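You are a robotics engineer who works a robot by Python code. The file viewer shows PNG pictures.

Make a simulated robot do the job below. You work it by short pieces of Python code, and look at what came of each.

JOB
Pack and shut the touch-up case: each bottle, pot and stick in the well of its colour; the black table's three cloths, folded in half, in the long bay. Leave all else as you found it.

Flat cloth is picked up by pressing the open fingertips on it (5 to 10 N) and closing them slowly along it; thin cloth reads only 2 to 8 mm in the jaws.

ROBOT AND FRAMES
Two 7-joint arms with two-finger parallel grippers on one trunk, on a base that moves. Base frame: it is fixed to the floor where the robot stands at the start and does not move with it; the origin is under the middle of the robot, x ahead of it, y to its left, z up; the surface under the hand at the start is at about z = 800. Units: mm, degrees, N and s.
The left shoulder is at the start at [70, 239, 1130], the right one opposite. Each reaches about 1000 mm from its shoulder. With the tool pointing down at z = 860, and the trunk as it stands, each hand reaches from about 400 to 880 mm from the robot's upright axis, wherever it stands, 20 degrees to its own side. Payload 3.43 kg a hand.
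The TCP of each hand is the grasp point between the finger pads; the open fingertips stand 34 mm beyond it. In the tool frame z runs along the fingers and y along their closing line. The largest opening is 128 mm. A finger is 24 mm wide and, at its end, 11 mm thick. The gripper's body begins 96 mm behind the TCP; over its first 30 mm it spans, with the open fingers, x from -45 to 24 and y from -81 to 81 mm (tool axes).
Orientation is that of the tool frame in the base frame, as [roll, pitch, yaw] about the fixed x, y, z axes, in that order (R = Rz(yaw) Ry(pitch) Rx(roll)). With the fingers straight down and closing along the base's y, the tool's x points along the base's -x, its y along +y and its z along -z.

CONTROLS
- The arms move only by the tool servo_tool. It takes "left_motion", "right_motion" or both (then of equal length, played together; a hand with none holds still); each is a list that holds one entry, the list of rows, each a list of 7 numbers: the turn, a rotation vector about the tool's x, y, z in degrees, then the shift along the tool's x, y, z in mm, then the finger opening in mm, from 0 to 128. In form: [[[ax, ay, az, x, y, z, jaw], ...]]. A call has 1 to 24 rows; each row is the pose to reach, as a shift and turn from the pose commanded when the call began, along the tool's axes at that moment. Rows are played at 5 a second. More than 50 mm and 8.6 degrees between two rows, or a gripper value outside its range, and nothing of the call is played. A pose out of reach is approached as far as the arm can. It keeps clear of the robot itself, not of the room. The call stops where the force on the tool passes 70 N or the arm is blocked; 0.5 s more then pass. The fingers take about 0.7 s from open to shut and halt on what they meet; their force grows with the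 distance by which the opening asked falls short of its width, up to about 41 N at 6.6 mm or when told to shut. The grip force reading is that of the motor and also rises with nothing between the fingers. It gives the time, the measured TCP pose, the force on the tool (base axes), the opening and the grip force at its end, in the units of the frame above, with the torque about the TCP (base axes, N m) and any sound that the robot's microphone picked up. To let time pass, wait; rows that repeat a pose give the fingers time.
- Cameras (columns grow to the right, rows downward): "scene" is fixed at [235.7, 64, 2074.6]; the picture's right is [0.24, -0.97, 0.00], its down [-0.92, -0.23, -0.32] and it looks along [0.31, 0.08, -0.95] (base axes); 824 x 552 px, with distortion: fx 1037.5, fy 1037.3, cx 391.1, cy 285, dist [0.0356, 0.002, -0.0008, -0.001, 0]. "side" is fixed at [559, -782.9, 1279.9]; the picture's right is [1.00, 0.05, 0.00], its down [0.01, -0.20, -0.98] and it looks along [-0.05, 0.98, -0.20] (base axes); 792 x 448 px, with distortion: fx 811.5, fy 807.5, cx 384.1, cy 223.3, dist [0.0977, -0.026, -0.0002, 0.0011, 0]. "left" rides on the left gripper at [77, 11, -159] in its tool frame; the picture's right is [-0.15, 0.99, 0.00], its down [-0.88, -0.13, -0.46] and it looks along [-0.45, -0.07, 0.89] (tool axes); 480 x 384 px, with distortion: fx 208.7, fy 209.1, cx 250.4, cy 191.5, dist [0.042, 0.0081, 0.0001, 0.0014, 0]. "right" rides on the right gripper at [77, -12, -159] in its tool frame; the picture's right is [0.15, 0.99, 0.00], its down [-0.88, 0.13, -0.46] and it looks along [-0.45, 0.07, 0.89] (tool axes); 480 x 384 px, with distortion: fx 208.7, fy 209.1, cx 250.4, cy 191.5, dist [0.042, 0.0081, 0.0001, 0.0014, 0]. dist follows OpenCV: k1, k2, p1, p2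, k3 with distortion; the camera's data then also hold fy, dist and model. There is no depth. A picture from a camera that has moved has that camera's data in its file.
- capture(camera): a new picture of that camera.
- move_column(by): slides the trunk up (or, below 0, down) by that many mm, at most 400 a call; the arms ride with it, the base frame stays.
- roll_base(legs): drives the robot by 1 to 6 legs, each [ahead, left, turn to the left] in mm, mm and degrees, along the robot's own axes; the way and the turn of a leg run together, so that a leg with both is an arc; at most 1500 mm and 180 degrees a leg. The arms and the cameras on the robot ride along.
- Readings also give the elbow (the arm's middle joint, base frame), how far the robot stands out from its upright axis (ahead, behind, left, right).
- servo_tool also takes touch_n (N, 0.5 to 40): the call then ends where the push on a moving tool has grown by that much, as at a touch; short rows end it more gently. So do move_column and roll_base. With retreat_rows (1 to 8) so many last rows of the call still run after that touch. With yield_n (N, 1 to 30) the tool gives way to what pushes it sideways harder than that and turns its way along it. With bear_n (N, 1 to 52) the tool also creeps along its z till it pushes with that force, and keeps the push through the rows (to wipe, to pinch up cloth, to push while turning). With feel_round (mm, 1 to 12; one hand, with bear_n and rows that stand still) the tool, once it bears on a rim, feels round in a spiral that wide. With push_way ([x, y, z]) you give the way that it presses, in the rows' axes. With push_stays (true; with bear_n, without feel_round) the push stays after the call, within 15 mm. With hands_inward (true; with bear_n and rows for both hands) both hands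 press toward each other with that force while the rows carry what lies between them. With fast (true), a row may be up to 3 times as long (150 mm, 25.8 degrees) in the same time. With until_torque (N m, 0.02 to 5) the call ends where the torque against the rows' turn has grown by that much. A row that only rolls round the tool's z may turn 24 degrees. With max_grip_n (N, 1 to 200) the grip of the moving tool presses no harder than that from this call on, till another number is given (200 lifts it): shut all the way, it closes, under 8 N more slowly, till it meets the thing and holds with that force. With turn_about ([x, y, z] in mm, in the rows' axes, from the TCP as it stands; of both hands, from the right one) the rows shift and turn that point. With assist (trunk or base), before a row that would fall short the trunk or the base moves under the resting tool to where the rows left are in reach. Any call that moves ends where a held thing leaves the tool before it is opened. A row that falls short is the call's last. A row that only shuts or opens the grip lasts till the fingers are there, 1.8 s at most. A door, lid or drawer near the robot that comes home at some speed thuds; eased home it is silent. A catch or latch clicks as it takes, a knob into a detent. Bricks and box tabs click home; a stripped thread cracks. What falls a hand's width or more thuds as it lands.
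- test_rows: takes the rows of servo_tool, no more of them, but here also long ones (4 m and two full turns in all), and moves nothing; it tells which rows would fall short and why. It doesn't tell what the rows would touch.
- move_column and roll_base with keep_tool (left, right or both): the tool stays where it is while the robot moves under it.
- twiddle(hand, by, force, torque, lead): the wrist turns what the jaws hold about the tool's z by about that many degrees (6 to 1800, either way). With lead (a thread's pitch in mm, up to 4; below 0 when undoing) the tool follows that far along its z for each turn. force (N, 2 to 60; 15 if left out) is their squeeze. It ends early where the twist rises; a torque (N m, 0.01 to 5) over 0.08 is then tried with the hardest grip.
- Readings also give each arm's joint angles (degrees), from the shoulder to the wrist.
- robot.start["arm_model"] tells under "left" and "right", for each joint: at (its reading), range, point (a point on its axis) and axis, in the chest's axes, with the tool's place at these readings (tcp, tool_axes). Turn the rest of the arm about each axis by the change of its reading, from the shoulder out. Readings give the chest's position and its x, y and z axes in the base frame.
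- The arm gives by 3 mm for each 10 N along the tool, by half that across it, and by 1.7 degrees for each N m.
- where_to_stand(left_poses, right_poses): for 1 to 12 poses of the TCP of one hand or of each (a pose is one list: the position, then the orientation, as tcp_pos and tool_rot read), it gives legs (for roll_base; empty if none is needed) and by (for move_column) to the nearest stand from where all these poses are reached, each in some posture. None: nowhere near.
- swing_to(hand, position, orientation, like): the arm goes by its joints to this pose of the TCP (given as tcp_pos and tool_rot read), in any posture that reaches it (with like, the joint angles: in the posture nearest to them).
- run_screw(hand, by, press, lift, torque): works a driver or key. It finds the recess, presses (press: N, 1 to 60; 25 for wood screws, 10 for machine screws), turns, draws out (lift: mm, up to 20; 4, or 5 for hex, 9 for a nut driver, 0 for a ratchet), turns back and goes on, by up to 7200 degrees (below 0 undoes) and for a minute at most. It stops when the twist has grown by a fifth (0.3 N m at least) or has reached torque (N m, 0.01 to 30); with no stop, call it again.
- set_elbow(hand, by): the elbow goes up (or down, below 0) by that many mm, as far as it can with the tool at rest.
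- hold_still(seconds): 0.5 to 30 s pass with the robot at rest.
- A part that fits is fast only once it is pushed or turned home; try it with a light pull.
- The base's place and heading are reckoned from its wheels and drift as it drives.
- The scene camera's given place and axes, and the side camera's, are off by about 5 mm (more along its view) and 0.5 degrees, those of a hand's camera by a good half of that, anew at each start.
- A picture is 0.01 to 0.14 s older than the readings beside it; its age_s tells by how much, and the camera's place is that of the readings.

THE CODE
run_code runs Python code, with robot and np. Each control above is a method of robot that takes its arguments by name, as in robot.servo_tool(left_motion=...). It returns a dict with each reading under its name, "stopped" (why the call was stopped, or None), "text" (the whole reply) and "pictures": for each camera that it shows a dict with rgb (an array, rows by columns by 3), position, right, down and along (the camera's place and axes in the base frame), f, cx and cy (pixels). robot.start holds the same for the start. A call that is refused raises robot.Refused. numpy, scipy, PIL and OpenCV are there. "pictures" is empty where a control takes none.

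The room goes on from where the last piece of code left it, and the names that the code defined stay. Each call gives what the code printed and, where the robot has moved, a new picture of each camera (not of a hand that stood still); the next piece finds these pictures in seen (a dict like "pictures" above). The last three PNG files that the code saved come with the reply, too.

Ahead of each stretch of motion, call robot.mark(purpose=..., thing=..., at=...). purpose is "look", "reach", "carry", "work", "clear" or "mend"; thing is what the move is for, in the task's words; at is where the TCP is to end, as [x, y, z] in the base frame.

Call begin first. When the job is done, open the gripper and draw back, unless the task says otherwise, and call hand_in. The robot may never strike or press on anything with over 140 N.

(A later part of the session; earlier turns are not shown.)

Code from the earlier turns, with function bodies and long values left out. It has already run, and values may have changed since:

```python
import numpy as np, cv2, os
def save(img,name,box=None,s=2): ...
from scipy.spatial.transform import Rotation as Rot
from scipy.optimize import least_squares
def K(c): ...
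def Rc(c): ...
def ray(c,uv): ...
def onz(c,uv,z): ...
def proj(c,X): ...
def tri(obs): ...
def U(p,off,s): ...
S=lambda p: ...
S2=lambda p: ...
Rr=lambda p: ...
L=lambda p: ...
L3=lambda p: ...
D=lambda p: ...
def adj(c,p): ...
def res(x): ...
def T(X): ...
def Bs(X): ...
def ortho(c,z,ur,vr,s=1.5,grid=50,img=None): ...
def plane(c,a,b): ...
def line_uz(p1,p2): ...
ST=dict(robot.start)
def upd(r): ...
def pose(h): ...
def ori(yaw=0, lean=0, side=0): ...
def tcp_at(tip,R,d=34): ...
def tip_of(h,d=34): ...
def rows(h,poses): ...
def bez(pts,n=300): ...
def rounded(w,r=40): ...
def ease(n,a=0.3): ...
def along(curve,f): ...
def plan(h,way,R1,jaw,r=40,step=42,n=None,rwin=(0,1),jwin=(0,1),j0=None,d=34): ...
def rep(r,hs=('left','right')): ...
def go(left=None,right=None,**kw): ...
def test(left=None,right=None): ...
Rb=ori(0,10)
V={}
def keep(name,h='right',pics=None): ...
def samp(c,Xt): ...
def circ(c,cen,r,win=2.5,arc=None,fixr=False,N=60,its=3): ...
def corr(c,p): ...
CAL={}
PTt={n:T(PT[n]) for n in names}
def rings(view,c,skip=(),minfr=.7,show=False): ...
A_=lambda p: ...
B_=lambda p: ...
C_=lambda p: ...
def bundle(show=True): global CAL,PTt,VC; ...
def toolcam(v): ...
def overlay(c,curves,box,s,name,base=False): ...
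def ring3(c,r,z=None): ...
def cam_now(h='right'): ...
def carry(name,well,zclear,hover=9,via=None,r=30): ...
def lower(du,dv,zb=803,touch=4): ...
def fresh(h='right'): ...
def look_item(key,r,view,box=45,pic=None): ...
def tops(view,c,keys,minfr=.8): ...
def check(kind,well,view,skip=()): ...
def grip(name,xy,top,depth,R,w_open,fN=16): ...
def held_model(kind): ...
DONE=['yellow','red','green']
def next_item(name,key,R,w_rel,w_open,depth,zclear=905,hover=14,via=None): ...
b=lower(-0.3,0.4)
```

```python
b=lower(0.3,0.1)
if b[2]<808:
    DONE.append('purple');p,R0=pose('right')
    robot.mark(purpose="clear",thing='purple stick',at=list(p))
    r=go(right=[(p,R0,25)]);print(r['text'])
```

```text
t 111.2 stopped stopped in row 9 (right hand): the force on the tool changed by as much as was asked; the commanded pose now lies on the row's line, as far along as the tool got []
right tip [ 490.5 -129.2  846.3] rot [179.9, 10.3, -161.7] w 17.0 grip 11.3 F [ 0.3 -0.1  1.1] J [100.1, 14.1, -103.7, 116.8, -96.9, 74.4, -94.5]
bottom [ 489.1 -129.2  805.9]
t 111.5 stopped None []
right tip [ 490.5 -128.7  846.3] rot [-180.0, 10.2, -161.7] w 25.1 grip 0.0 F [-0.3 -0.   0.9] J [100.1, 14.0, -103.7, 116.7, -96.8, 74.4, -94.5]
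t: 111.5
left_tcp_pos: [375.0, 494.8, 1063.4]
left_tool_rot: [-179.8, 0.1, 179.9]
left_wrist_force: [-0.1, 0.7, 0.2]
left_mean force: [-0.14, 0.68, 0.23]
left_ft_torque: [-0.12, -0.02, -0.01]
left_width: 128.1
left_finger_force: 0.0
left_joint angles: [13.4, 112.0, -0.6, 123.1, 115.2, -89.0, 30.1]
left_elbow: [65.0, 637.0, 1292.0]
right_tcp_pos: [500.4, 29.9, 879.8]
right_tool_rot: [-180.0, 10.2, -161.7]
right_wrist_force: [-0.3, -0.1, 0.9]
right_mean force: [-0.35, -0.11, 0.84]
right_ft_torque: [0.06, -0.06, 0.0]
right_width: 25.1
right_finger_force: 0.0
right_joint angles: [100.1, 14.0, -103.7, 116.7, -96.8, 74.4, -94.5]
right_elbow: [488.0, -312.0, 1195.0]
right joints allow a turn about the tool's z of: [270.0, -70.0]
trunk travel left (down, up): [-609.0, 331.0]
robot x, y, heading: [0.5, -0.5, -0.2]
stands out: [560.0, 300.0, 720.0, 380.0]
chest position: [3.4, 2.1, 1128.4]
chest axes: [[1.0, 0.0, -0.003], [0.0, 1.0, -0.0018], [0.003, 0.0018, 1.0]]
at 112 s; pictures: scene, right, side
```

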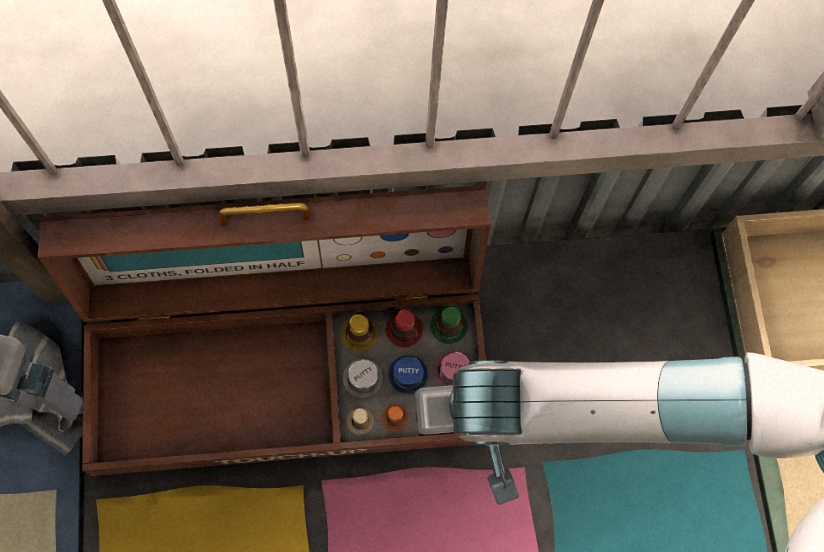

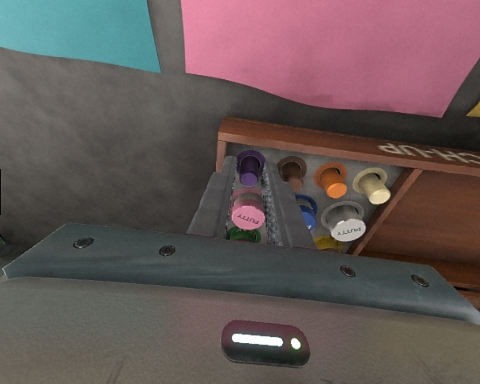

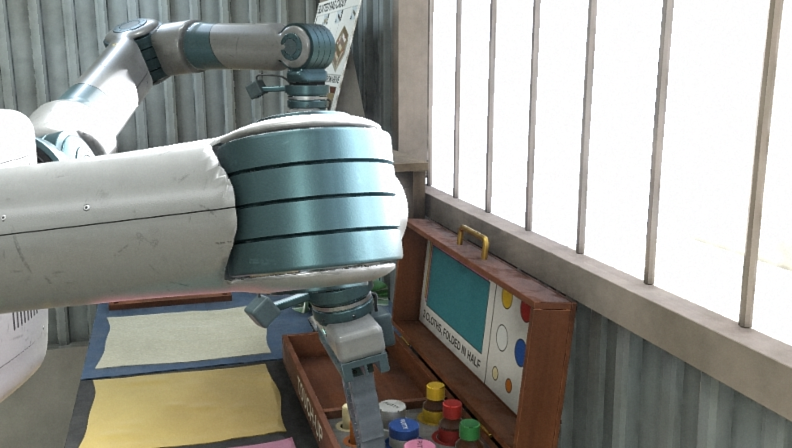

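```python
Rp=ori(-90,0);Rl=ori(-90,20)
print(T(Rp.apply([1,0,0])),T(Rp.apply([0,1,0])),T(Rl.apply([0,0,1])*100))
def equiv(stand):
    x,y,h=ST['robot x, y, heading'];Q=Rot.from_euler('z',h-(18.3+stand[2]),degrees=True);o=Bs([stand[0],stand[1],0])
    return lambda p,R:(np.array([x,y,0])+Q.apply(p-o),Q*R)
def seq(vc):
    return [((299,vc,900),Rp),((299,vc,800),Rp),((299,vc,960),Rp),((598,174,970),Rl),((598,174,906),Rl),((505,174,815),Rl),((480,174,920),Rl)]
for stand in[(-130,-70,0),(-100,-70,0),(-70,-70,0),(-100,-70,6)]:
    E=equiv(stand);print('== stand',stand)
    for vc in(196,-76,-350):
        a={}
        for h,s in(('left',100),('right',-100)):
            a[h]=[E(tcp_at(np.array(t)+[0,s,0],R),R)+(40,) for t,R in seq(vc)]
        try: test(**a)
        except robot.Refused as e: print('ref',e)
```

```text
[-0.  1.  0.] [1. 0. 0.] [ 34.2   0.  -94. ]
== stand (-130, -70, 0)
every row is in reach
left hand would fall short: row 1, 2, 3 (row 1: joint 1, 2 at its end (1 is at the shoulder); short by 33.0 mm and 7.0 degrees; another posture of the arm reaches the last pose; with assist the robot looks for a place from which the rows are in reach)
left hand would fall short: row 1, 2, 3, 4 (row 1: joint 1, 2 at its end (1 is at the shoulder); short by 302.0 mm and 40.0 degrees; another posture of the arm reaches the last pose; with assist the robot looks for a place from which the rows are in reach)
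== stand (-100, -70, 0)
every row is in reach
left hand would fall short: row 1, 2, 3 (row 1: joint 1, 2 at its end (1 is at the shoulder); short by 33.0 mm and 7.0 degrees; another posture of the arm reaches the last pose; with assist the robot looks for a place from which the rows are in reach)
left hand would fall short: row 1, 2, 3, 4 (row 1: joint 1, 2 at its end (1 is at the shoulder); short by 303.0 mm and 40.0 degrees; another posture of the arm reaches the last pose; with assist the robot looks for a place from which the rows are in reach)
== stand (-70, -70, 0)
every row is in reach
left hand would fall short: row 1, 2, 3 (row 1: joint 1, 2, 4 at its end (1 is at the shoulder); short by 35.0 mm and 7.0 degrees; another posture of the arm reaches the last pose; with assist the robot looks for a place from which the rows are in reach)
left hand would fall short: row 1, 2, 3, 4 (row 1: joint 1, 2 at its end (1 is at the shoulder); short by 305.0 mm and 40.0 degrees; another posture of the arm reaches the last pose; with assist the robot looks for a place from which the rows are in reach)
== stand (-100, -70, 6)
every row is in reach
left hand would fall short: row 1, 2, 3, 4 (row 1: joint 1, 2 at its end (1 is at the shoulder); short by 74.0 mm and 15.0 degrees; another posture of the arm reaches the last pose; with assist the robot looks for a place from which the rows are in reach)
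left hand would fall short: row 1, 2, 3, 4 (row 1: joint 1, 2 at its end (1 is at the shoulder); short by 342.0 mm and 44.0 degrees; another posture of the arm reaches the last pose; with assist the robot looks for a place from which the rows are in reach)
at 112 s; pictures: scene, side
```

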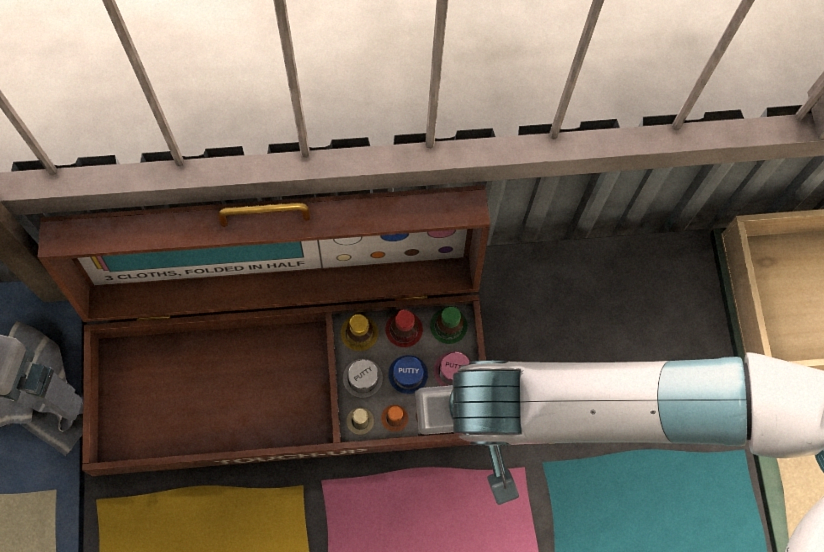

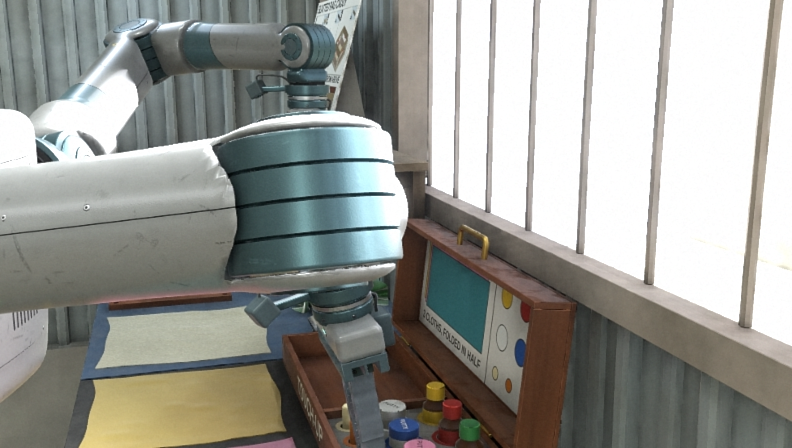

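```python
AM=robot.start['arm_model']
def fk(h,q,full=False):
    m=AM[h];R=np.eye(3);t=np.zeros(3);pts=[];axs=[]
    for i in range(7):
        a=np.array(m['axis'][i]);a=a/np.linalg.norm(a);p=np.array(m['point'][i])
        pts.append(R@p+t);axs.append(R@a)
        Ri=cv2.Rodrigues(a*np.radians(q[i]-m['at'][i]))[0]
        t=t+R@(p-Ri@p);R=R@Ri
    tcp=R@np.array(m['tcp'])+t;Rt=R@np.array(m['tool_axes']).T
    return (tcp,Rt,np.array(pts),np.array(axs)) if full else (tcp,Rt)
def chest():
    return np.array(ST['chest position']),np.array(ST['chest axes']).T
for h in('left','right'):
    p,R=fk(h,ST[h+'_joint angles']);cp,cR=chest();print(h,cR@p+cp,ST[h+'_tcp_pos'])
def ik(h,p,R,q0,qref=None,w=0.02):
    cp,cR=chest();pt=cR.T@(p-cp);Rt=cR.T@R.as_matrix();rg=np.array(AM[h]['range']);qref=q0 if qref is None else qref
    def f(q):
        a,b=fk(h,q);return np.r_[a-pt,np.degrees(cv2.Rodrigues(b@Rt.T)[0].ravel())*3,w*(q-qref)]
    s=least_squares(f,np.clip(q0,rg[:,0]+1,rg[:,1]-1),bounds=(rg[:,0],rg[:,1]));return s.x,np.linalg.norm(s.fun[:6])
# mirror of the right posture for the left arm
E=equiv((-100,-70,0));rng=np.random.default_rng(0)
p,R=E(tcp_at((299,296,900),Rp),Rp)
for q0 in([100,40,100,110,90,80,0],[100,40,-100,110,90,80,0],[100,40,100,110,-90,-80,0],[100,40,-100,110,-90,-80,0],[100,40,100,110,-90,80,0],[100,40,100,110,90,-80,0],[100,40,-100,110,90,-80,0],[100,40,-100,110,-90,80,0],ST['left_joint angles']):
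    q,e=ik('left',p,R,np.array(q0,float));print(q0,q,round(e,1),'elbow',fk('left',q,True)[2][3])
```

```text
left [ 371.4  492.5 1065.9] [375.0, 494.8, 1063.4]
right [497.6  28.6 882. ] [500.4, 29.9, 879.8]
[100, 40, 100, 110, 90, 80, 0] [130.3 -23.  129.2 136.2  74.7  51.1  -4.9] 0.0 elbow [387.2  92.6 247.7]
[100, 40, -100, 110, 90, 80, 0] [-22.9 147.   -2.7 136.2 116.1 -32.5 -47.3] 0.0 elbow [235.1 471.4 319.4]
[100, 40, 100, 110, -90, -80, 0] [ 129.6  -23.   128.1  137.  -103.3  -52.2  172. ] 4.1 elbow [389.9  92.9 244.2]
[100, 40, -100, 110, -90, -80, 0] [ 137.7   50.2 -147.   144.   -95.    69.6 -172. ] 72.4 elbow [279.9 554.5 197.2]
[100, 40, 100, 110, -90, 80, 0] [143.7  -8.5 147.  136.2  60.4  29.1   9.1] 0.1 elbow [339.8 190.6 329.3]
[100, 40, 100, 110, 90, -80, 0] [143.7  -8.5 147.  136.2  60.4  29.1   9. ] 0.0 elbow [339.8 190.6 329.3]
[100, 40, -100, 110, 90, -80, 0] [104.8  74.6 -99.  136.2  96.6 -90.9 -28.8] 0.0 elbow [207.6 641.8  34.4]
[100, 40, -100, 110, -90, 80, 0] [ 108.    74.5 -102.6  136.3  -83.3   89.9  151.1] 0.0 elbow [206.9 641.5  40.4]
[13.4, 112.0, -0.6, 123.1, 115.2, -89.0, 30.1] [-28.5 121.6  20.3 136.2 101.9 -62.4 -33.5] 0.0 elbow [204.4 596.1 193. ]
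at 112 s; pictures: none, as the robot has not moved
```

```python
def mirror(p,R):
    x,y,h=ST['robot x, y, heading'];M=np.diag([1,-1,1.]);return M@p,Rot.from_matrix(M@R.as_matrix()@M)
for stand in[(-150,-70,0),(-130,-70,0),(-110,-70,0),(-130,-40,0)]:
    E=equiv(stand);print('== stand',stand)
    for vc in(196,-76,-350):
        ps=[]
        for t,R in seq(vc):
            p,Rm=mirror(*E(tcp_at(np.array(t)+[0,100,0],R),R));ps.append((p,Rm*Rot.from_euler('z',180,degrees=True),40))
        test(right=ps)
E=equiv((-130,-70,0))
for h,s,q0 in(('left',100,[100,50,-100,120,95,-85,-30]),('right',-100,[100,20,-100,110,-90,80,-10])):
    q0=np.array(q0,float)
    for vc in(196,-76,-350):
        for t,R in seq(vc)[1:(6 if vc==-350 else 3)]:
            tt=np.array(t)+[0,s,0];q,e=ik(h,*E(tcp_at(tt,R),R),q0);print(h,tt,q.round(),round(e,1),'elbow',fk(h,q,True)[2][3].round())
```

```text
== stand (-150, -70, 0)
every row is in reach
every row is in reach
every row is in reach
== stand (-130, -70, 0)
every row is in reach
every row is in reach
every row is in reach
== stand (-110, -70, 0)
every row is in reach
every row is in reach
every row is in reach
== stand (-130, -40, 0)
every row is in reach
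every row is in reach
every row is in reach
left [299 296 800] [  94.   71. -106.  131.   83.  -80.  -30.] 0.0 elbow [234. 633.   5.]
left [299 296 960] [110.  71. -95. 129. 104. -96. -31.] 0.0 elbow [228. 631.  58.]
left [299  24 800] [  90.   30. -101.  130.   83.  -82.   10.] 0.0 elbow [454. 423.  -4.]
left [299  24 960] [110.  31. -95. 128. 107. -84.   6.] 0.0 elbow [429. 427. 132.]
left [ 299 -250  800] [ 90.  -8. -99.  98.  89. -81.  16.] 0.0 elbow [486. 144.  -2.]
left [ 299 -250  960] [108.  -7. -92.  96. 107. -84.  12.] 0.0 elbow [466. 150. 131.]
left [598 274 970] [104.  49. -98.  91.  86. -78. -47.] 0.0 elbow [363. 540.  74.]
left [598 274 906] [  99.   50. -100.   93.   82.  -73.  -45.] 0.0 elbow [365. 543.  47.]
left [505 274 815] [  92.   58. -103.  112.   70.  -68.  -32.] 0.0 elbow [318. 586.   6.]
right [299  96 800] [  92.   -6. -101.  100.  -90.   79.   17.] 0.0 elbow [ 489. -164.   10.]
right [299  96 960] [107.  -5. -92.  99. -73.  84.  13.] 0.0 elbow [ 471. -173.  126.]
right [ 299 -176  800] [  93.   32. -105.  131.  -96.   78.   10.] 0.0 elbow [ 447. -440.   15.]
right [ 299 -176  960] [110.  33. -95. 129. -73.  84.   5.] 0.0 elbow [ 421. -448.  128.]
right [ 299 -450  800] [  96.   74. -108.  130.  -97.   79.  -33.] 0.0 elbow [ 218. -644.    6.]
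right [ 299 -450  960] [110.  73. -95. 129. -77.  97. -34.] 0.0 elbow [ 212. -643.   50.]
right [598  74 970] [104.  -7. -98.  63. -92.  81. -20.] 0.0 elbow [ 477. -161.   99.]
right [598  74 906] [  99.   -6. -101.   65.  -96.   77.  -17.] 0.0 elbow [ 484. -163.   64.]
right [505  74 815] [  94.   -3. -105.   85. -105.   76.    3.] 0.0 elbow [ 492. -185.   23.]
at 112 s; pictures: scene, side
```

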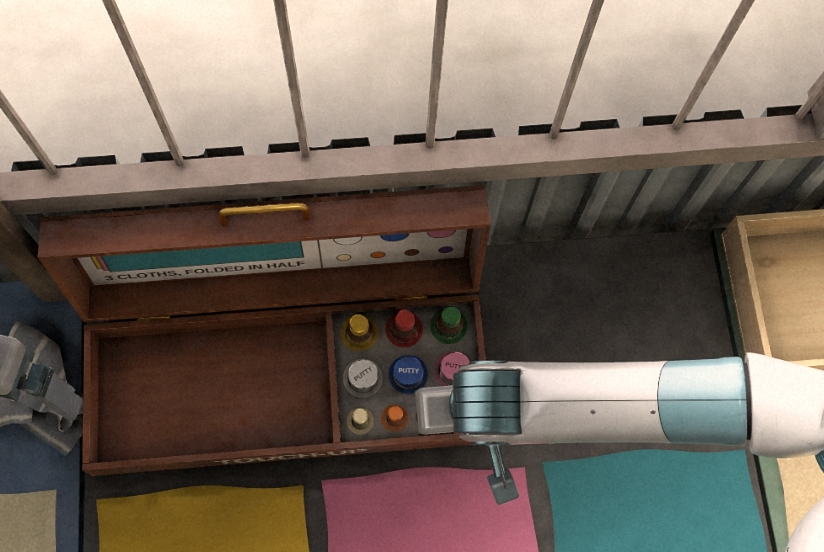

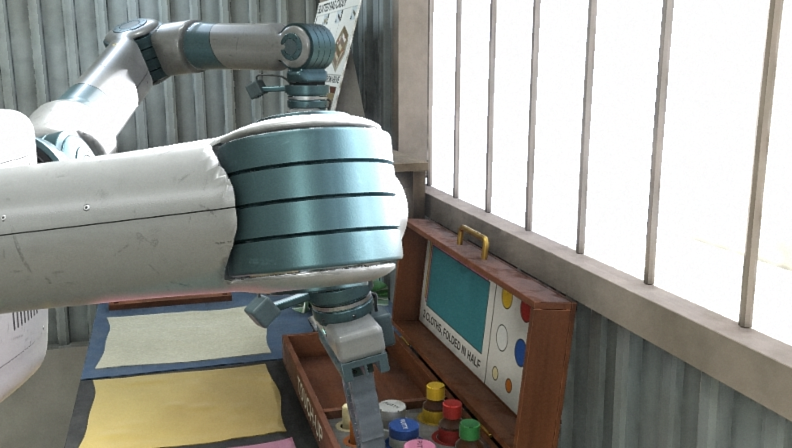

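```python
STAND=(-130,-70,0);E=equiv(STAND)
pR,RR_=E(tcp_at((298,96,905),Rp),Rp);tipE=T(pR+RR_.apply([0,0,34]));t=tip_of('right');print(tipE)
robot.mark(purpose="reach",thing="yellow cloth",at=list(tcp_at((298,96,800),Rp)))
ps=plan('right',[(t[0],t[1],905),tipE],RR_,50,r=30,rwin=(.16,1),jwin=(.2,1),step=45);print(len(ps))
go(right=ps)
x,y,h=ST['robot x, y, heading'];dth=18.3-h;d=Bs([STAND[0],STAND[1],0])-[x,y,0]
v=Rot.from_euler('z',-h-dth/2,degrees=True).apply(d)*np.radians(dth/2)/np.sin(np.radians(dth/2));print(v,dth)
r=upd(robot.roll_base(legs=[[float(v[0]),float(v[1]),float(dth)]]));print(r['text']);rep(r)
print(T(np.r_[ST['robot x, y, heading'][:2],0]))
```

```text
[458.9  21.  905. ]
23
t 116.9 stopped None []
right tip [458.6  21.7 905. ] rot [179.9, 0.1, 89.7] w 49.0 grip 0.1 F [-0.2 -0.8 -0.1] J [107.1, -5.7, -99.0, 101.8, -75.4, 76.5, 14.7]
[-118.   -89.8    0. ] 18.5
t: 119.1
left_tcp_pos: [98.8, 481.7, 1063.1]
left_tool_rot: [-179.8, 0.1, -161.6]
left_wrist_force: [0.0, 0.5, 0.1]
left_ft_torque: [-0.08, 0.01, -0.01]
left_width: 128.1
left_finger_force: 0.0
left_joint angles: [13.2, 112.1, -0.4, 123.1, 115.3, -89.0, 30.2]
left_elbow: [-241.0, 517.0, 1292.0]
right_tcp_pos: [254.7, 185.3, 938.7]
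right_tool_rot: [180.0, 0.1, 108.3]
right_wrist_force: [-0.1, -0.1, 0.4]
right_ft_torque: [0.03, -0.03, 0.0]
right_width: 49.0
right_finger_force: 0.0
right_joint angles: [107.0, -5.7, -99.0, 101.7, -75.4, 76.5, 14.6]
right_elbow: [403.0, -112.0, 1248.0]
trunk travel left (down, up): [-609.0, 331.0]
robot x, y, heading: [-100.0, -110.2, 18.5]
stands out: [560.0, 300.0, 720.0, 300.0]
chest position: [-97.7, -102.9, 1128.2]
chest axes: [[0.9483, 0.3173, -0.0034], [-0.3173, 0.9483, -0.0027], [0.0023, 0.0037, 1.0]]
t 119.1 stopped None []
left tip [ 245.1  426.2 1029.1] rot [-179.8, 0.1, -161.6] w 128.1 grip 0.0 F [0.2 0.5 0.1] J [13.2, 112.1, -0.4, 123.1, 115.3, -89.0, 30.2]
right tip [300.   95.9 904.7] rot [180.0, 0.1, 108.3] w 49.0 grip 0.0 F [-0.1 -0.1  0.4] J [107.0, -5.7, -99.0, 101.7, -75.4, 76.5, 14.6]
[-129.5  -73.2    0. ]
at 119 s; pictures: scene, right, left, side
```

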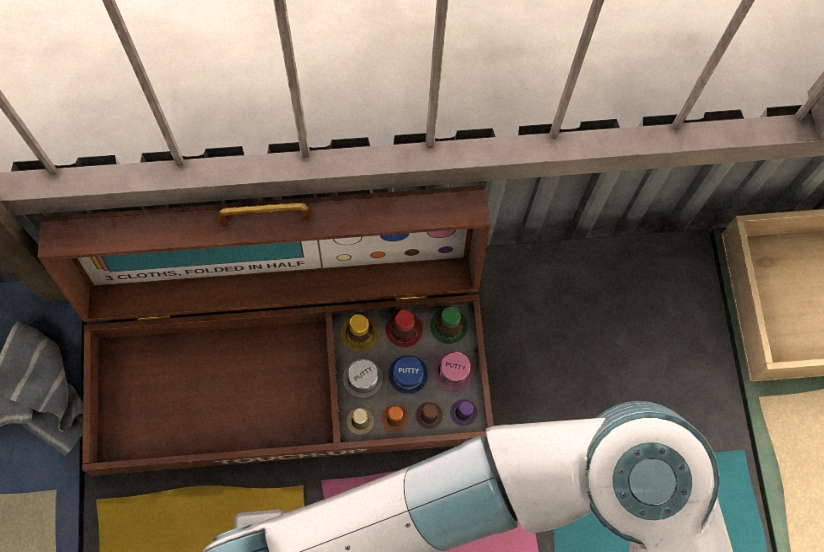

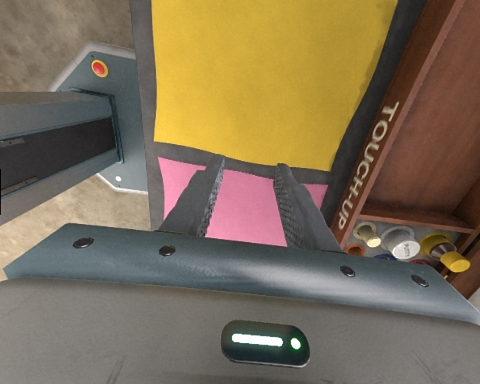

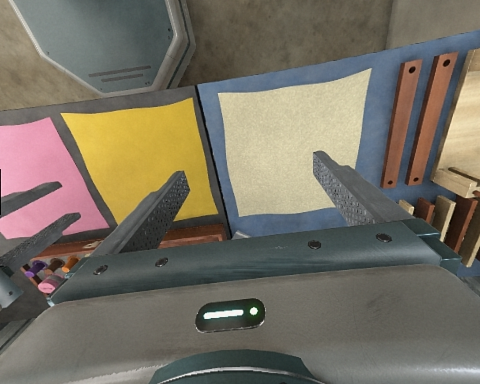

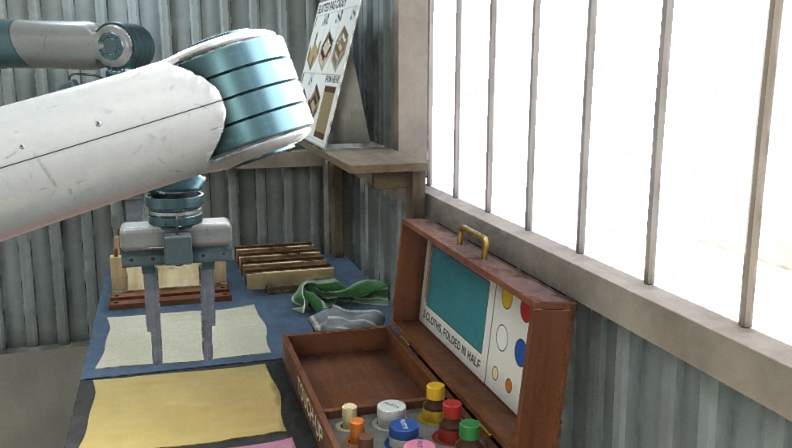

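```python
cr=cam_now('right');cl=cam_now('left');CR1,CL1=cr,cl
ortho(cr,801,(130,660),(-220,360),1.8).save('a.png')
ortho(cl,801,(130,560),(-100,660),1.8).save('b.png')
q0=np.array(ST['left_joint angles'])
pL=tcp_at((298,296,905),Rp)
q1,e=ik('left',pL,Rp,np.array([100,72,-100,130,95,-88,-30.]));print(q1,e)
cp,cR=chest()
for f in np.linspace(0,1,9):
    p,R,pts,_=fk('left',q0+(q1-q0)*f,True);print(round(f,2),'tip',T(cR@(p+R@[0,0,34])+cp),'z axis',T(cR@R[:,2])*10,'elbow',T(cR@pts[3]+cp))
save(seen['side']['rgb'],'c.png',(100,160,260,380),5)
```

```text
[103.9  72.  -97.6 131.7  96.9 -91.4 -30.7] 0.0006307024295449507
0.0 tip [ 241.3  424.  1031.5] z axis [  0.  -0. -10.] elbow [ -65.9  567.7 1292.1]
0.12 tip [ 231.   429.5 1001.2] z axis [  0.1  -0.7 -10. ] elbow [ -81.4  582.2 1249.6]
0.25 tip [229.4 421.  970.2] z axis [ 0.1 -1.3 -9.9] elbow [ -81.7  592.3 1207.2]
0.38 tip [235.4 401.7 942.7] z axis [ 0.1 -1.7 -9.8] elbow [ -67.7  598.1 1169.8]
0.5 tip [246.5 375.8 921.4] z axis [-0.  -2.  -9.8] elbow [ -42.   599.6 1141.5]
0.62 tip [259.9 347.9 907.3] z axis [-0.1 -2.  -9.8] elbow [  -8.1  597.1 1125.4]
0.75 tip [273.6 322.7 900.3] z axis [-0.2 -1.6 -9.9] elbow [  29.6  590.8 1123.5]
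0.88 tip [286.4 304.2 899.7] z axis [ -0.2  -1.  -10. ] elbow [  66.6  581.2 1136.2]
1.0 tip [298. 296. 905.] z axis [  0.  -0. -10.] elbow [  98.3  568.7 1162.9]
at 119 s; pictures: a.png, b.png, c.png
```

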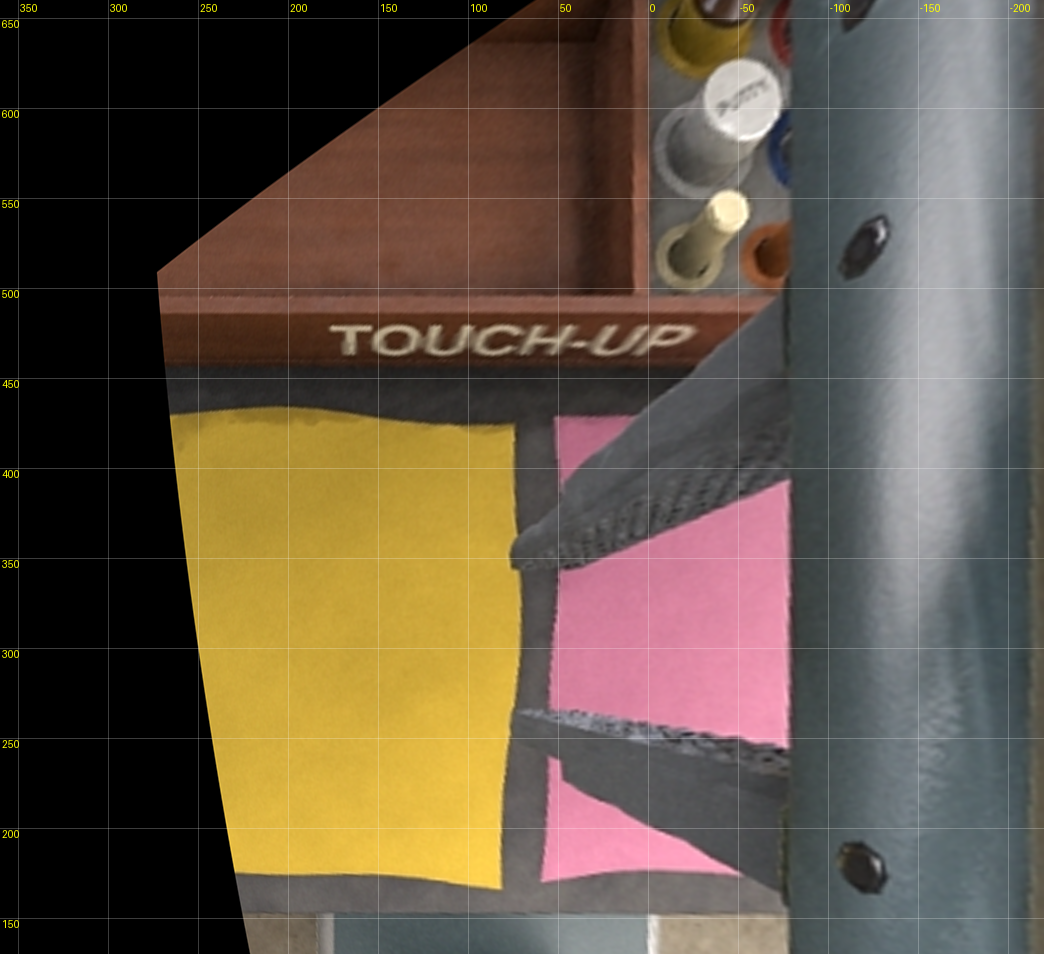

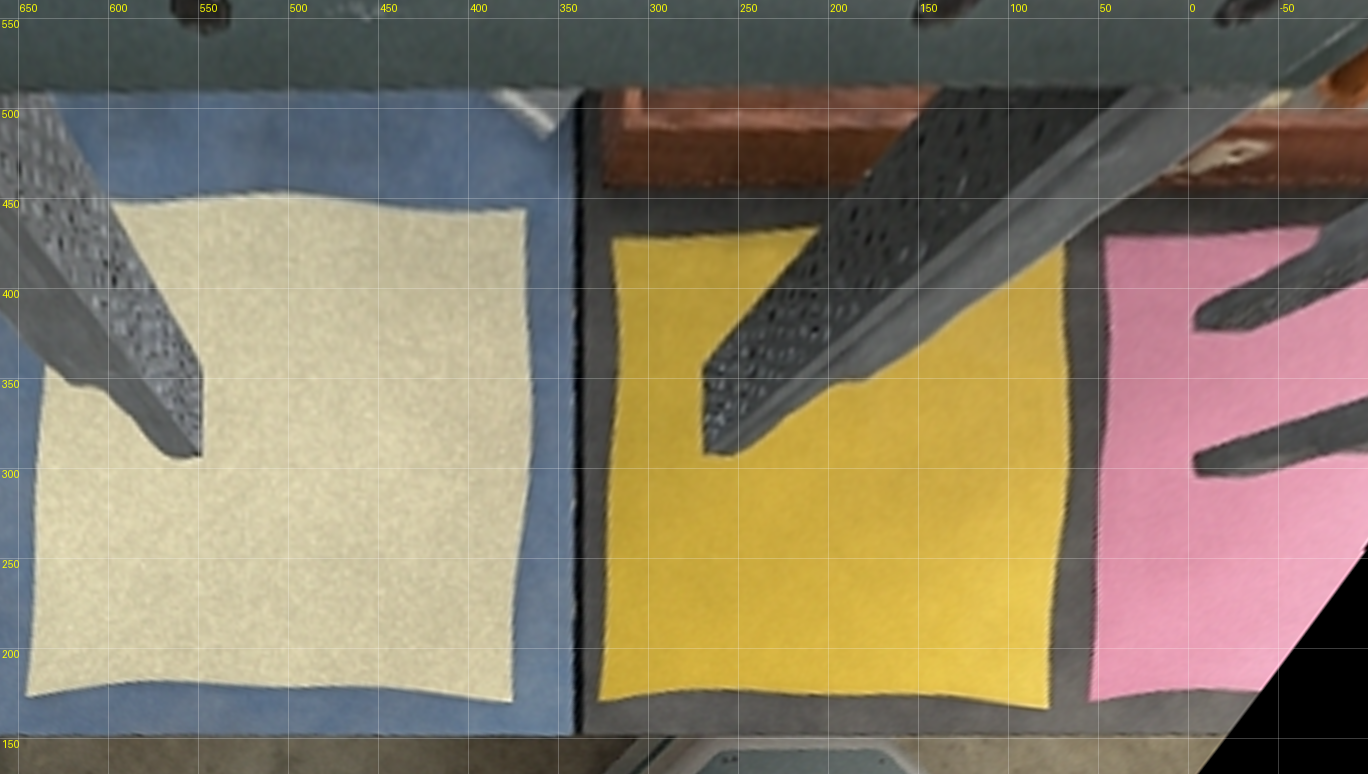

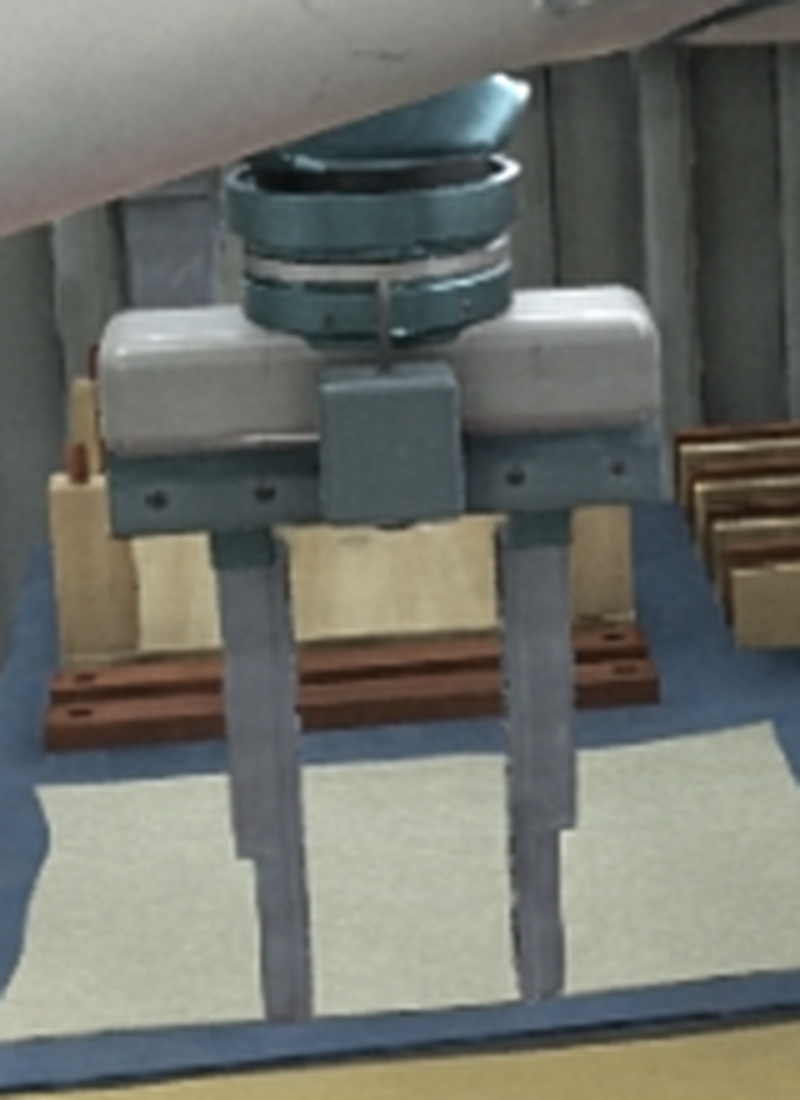

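```python
robot.mark(purpose="reach",thing="yellow cloth",at=list(tcp_at((300,296,800),Rp)))
pL=tcp_at((300,296,905),Rp)
r=upd(robot.swing_to(hand='left',position=[float(x) for x in pL],orientation=[float(x) for x in Rp.as_euler('xyz',degrees=True)],like=[float(x) for x in q1]));rep(r)
for vc in(196,-76,-350):
    test(**{h:[(tcp_at(np.array(t)+[0,s,0],R),R,40) for t,R in seq(vc)] for h,s in(('left',100),('right',-100))})
cl=corr(fresh('left'),CAL['left']);CL2=cl
ortho(cl,801,(130,660),(0,420),1.8).save('a.png')
```

```text
t 124.7 stopped None []
left tip [300.5 295.9 905. ] rot [-179.9, 0.0, 108.2] w 128.1 grip 0.0 F [-0.   0.9  0.3] J [100.6, 72.0, -92.8, 131.9, 97.1, -93.2, -30.2]
right tip [299.7  95.6 905.1] rot [179.9, 0.1, 108.3] w 49.0 grip 0.2 F [-0.4 -0.3  0.1] J [107.4, -5.7, -99.0, 101.8, -75.0, 76.4, 14.6]
every row is in reach
every row is in reach
every row is in reach
at 125 s; pictures: scene, left, side, a.png
```

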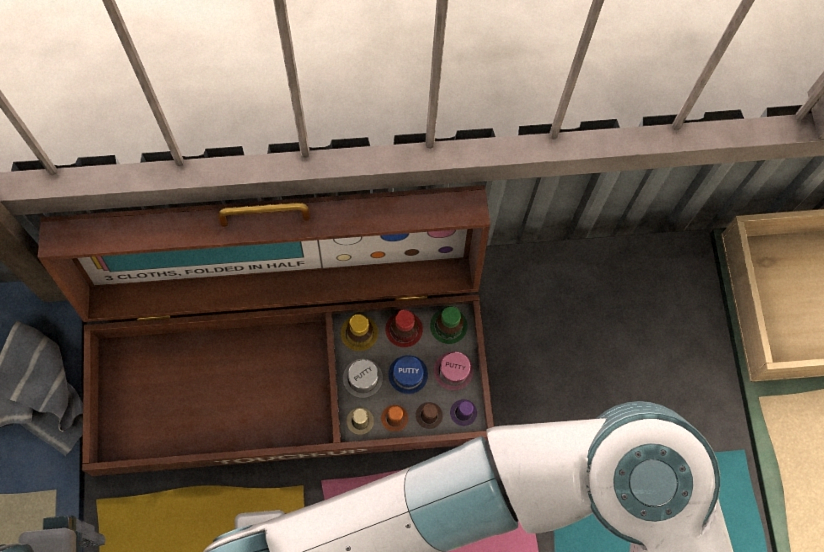

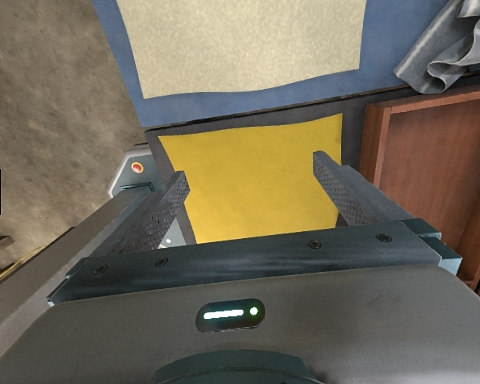

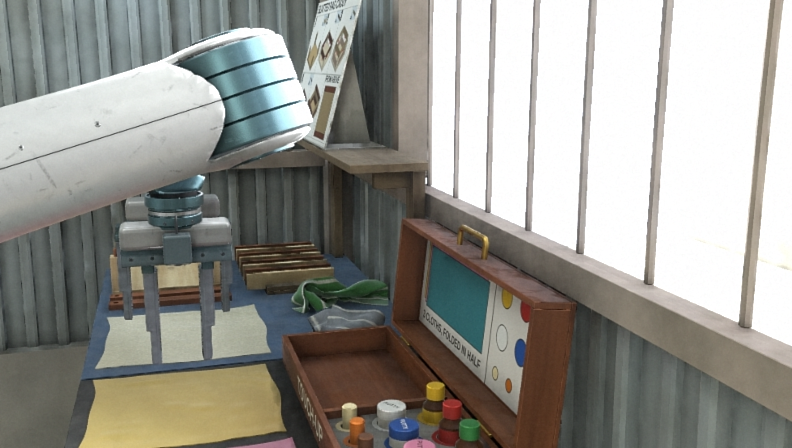

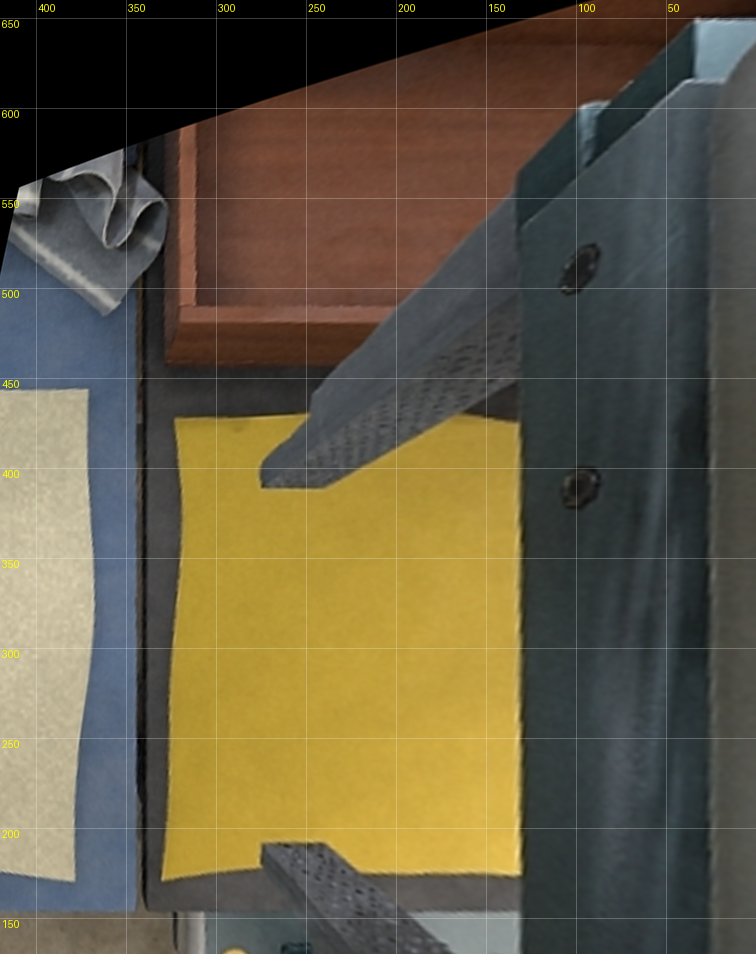

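```python
def plan2(wl,wr,R1,jaw,step=42,**kw):
    n=max(len(plan('left',wl,R1,jaw,step=step,**kw)),len(plan('right',wr,R1,jaw,step=step,**kw)))
    return dict(left=plan('left',wl,R1,jaw,n=n,step=49,**kw),right=plan('right',wr,R1,jaw,n=n,step=49,**kw))
def pinch(name,W=44,N=7):
    robot.mark(purpose="work",thing=name,at=list(pose('right')[0]))
    js=[W]*5+list(np.linspace(W,0,10)[1:])+[0,0]
    a={h:[pose(h)+(j,) for j in js] for h in('left','right')}
    return go(**a,bear_n=N,max_grip_n=200)
go(**plan2([(300.5,298,804)],[(296.5,97,804)],Rp,44,step=30,jwin=(0,.6)))
r=pinch('yellow cloth');print(r['text'])
```

```text
t 126.5 stopped None []
left tip [299.6 297.9 803.9] rot [-179.9, 0.1, 108.2] w 44.2 grip 0.0 F [0.3 0.5 0.3] J [89.6, 72.2, -99.2, 131.8, 83.4, -82.9, -30.2]
right tip [296.5  96.9 803.5] rot [180.0, -0.2, 108.3] w 43.0 grip 0.1 F [-0.1 -0.7  0.9] J [99.2, -7.7, -107.0, 102.1, -84.8, 70.2, 17.7]
t 131.1 stopped stopped in row 13 (left hand): the held thing left the tool; the commanded pose is now the measured one []
left tip [300.9 297.3 802.5] rot [179.6, 0.0, 108.4] w 5.3 grip 0.0 F [-0.3  0.6  1.4] J [89.1, 72.1, -98.9, 132.0, 82.7, -82.8, -29.7]
right tip [296.4  97.3 801.2] rot [-179.7, 0.0, 108.2] w 5.3 grip 0.1 F [ 0.1 -0.4  1.3] J [98.9, -7.9, -107.0, 101.6, -84.7, 70.4, 17.5]
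t: 131.1
left_tcp_pos: [192.1, 376.7, 836.5]
left_tool_rot: [179.6, 0.0, 108.4]
left_wrist_force: [-0.5, 0.5, 1.4]
left_mean force: [0.51, 0.98, 6.54]
left_ft_torque: [-0.12, -0.05, -0.01]
left_width: 5.3
left_finger_force: 0.0
left_joint angles: [89.1, 72.1, -98.9, 132.0, 82.7, -82.8, -29.7]
left_elbow: [-82.0, 571.0, 1120.0]
right_tcp_pos: [251.0, 185.5, 835.2]
right_tool_rot: [-179.7, 0.0, 108.2]
right_wrist_force: [0.2, -0.4, 1.3]
right_mean force: [0.06, -0.44, 6.09]
right_ft_torque: [0.09, -0.01, 0.01]
right_width: 5.3
right_finger_force: 0.1
right_joint angles: [98.9, -7.9, -107.0, 101.6, -84.7, 70.4, 17.5]
right_elbow: [409.0, -95.0, 1183.0]
left joints allow a turn about the tool's z of: [140.0, -200.0]
right joints allow a turn about the tool's z of: [160.0, -190.0]
trunk travel left (down, up): [-608.0, 332.0]
robot x, y, heading: [-99.9, -110.2, 18.5]
stands out: [560.0, 300.0, 710.0, 300.0]
chest position: [-97.4, -103.3, 1127.4]
chest axes: [[0.9483, 0.3173, -0.0035], [-0.3173, 0.9483, -0.0023], [0.0026, 0.0033, 1.0]]
stopped in row 13 (left hand): the held thing left the tool; the commanded pose is now the measured one
at 131 s; pictures: scene, right, left, side
```

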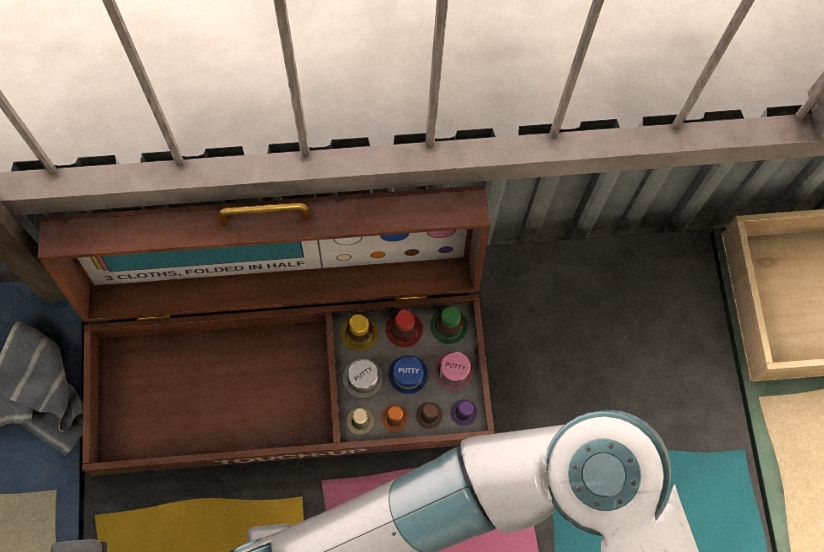

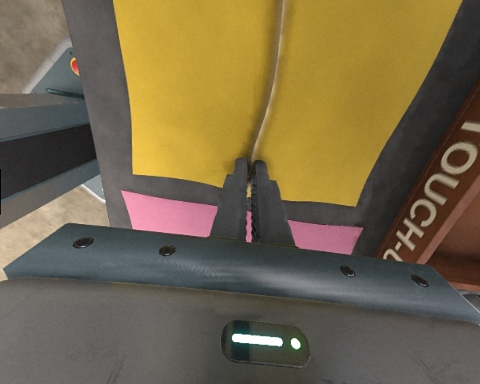

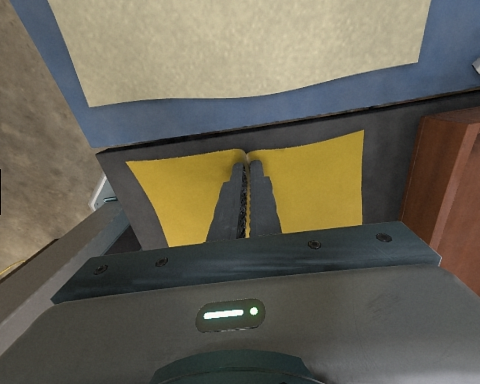

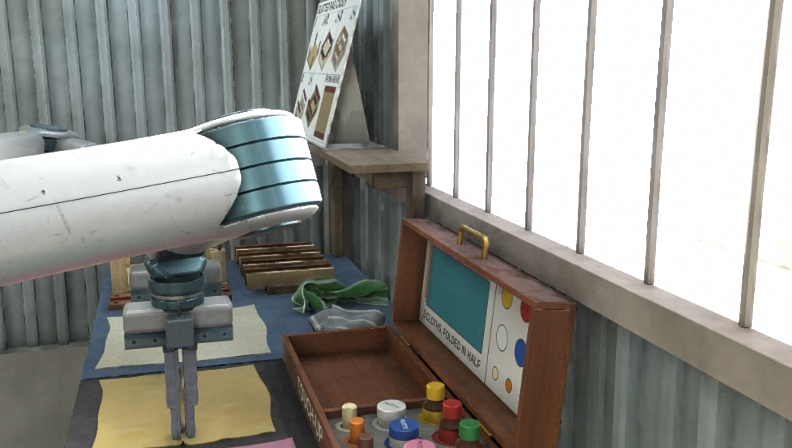

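```python
r=go(**{h:[pose(h)+(0,)] for h in('left','right')},max_grip_n=200)
save(fresh('right')['rgb'],'a.png',(190,100,320,250),6)
save(fresh('left')['rgb'],'b.png',(190,120,320,250),6)
save(fresh('side')['rgb'],'c.png',(70,340,310,448),6)
```

```text
t 131.6 stopped None []
left tip [301.4 297.2 802.6] rot [179.7, 0.1, 108.4] w 2.3 grip 40.9 F [-0.6  0.7  0.8] J [89.1, 72.0, -98.9, 131.8, 82.8, -82.8, -29.9]
right tip [296.8  97.3 801.1] rot [-179.6, 0.1, 108.2] w 2.1 grip 40.6 F [-1.4  0.   2.5] J [98.8, -7.8, -107.0, 101.4, -84.5, 70.4, 17.3]
at 132 s; pictures: scene, right, left, side, a.png, b.png, c.png
```

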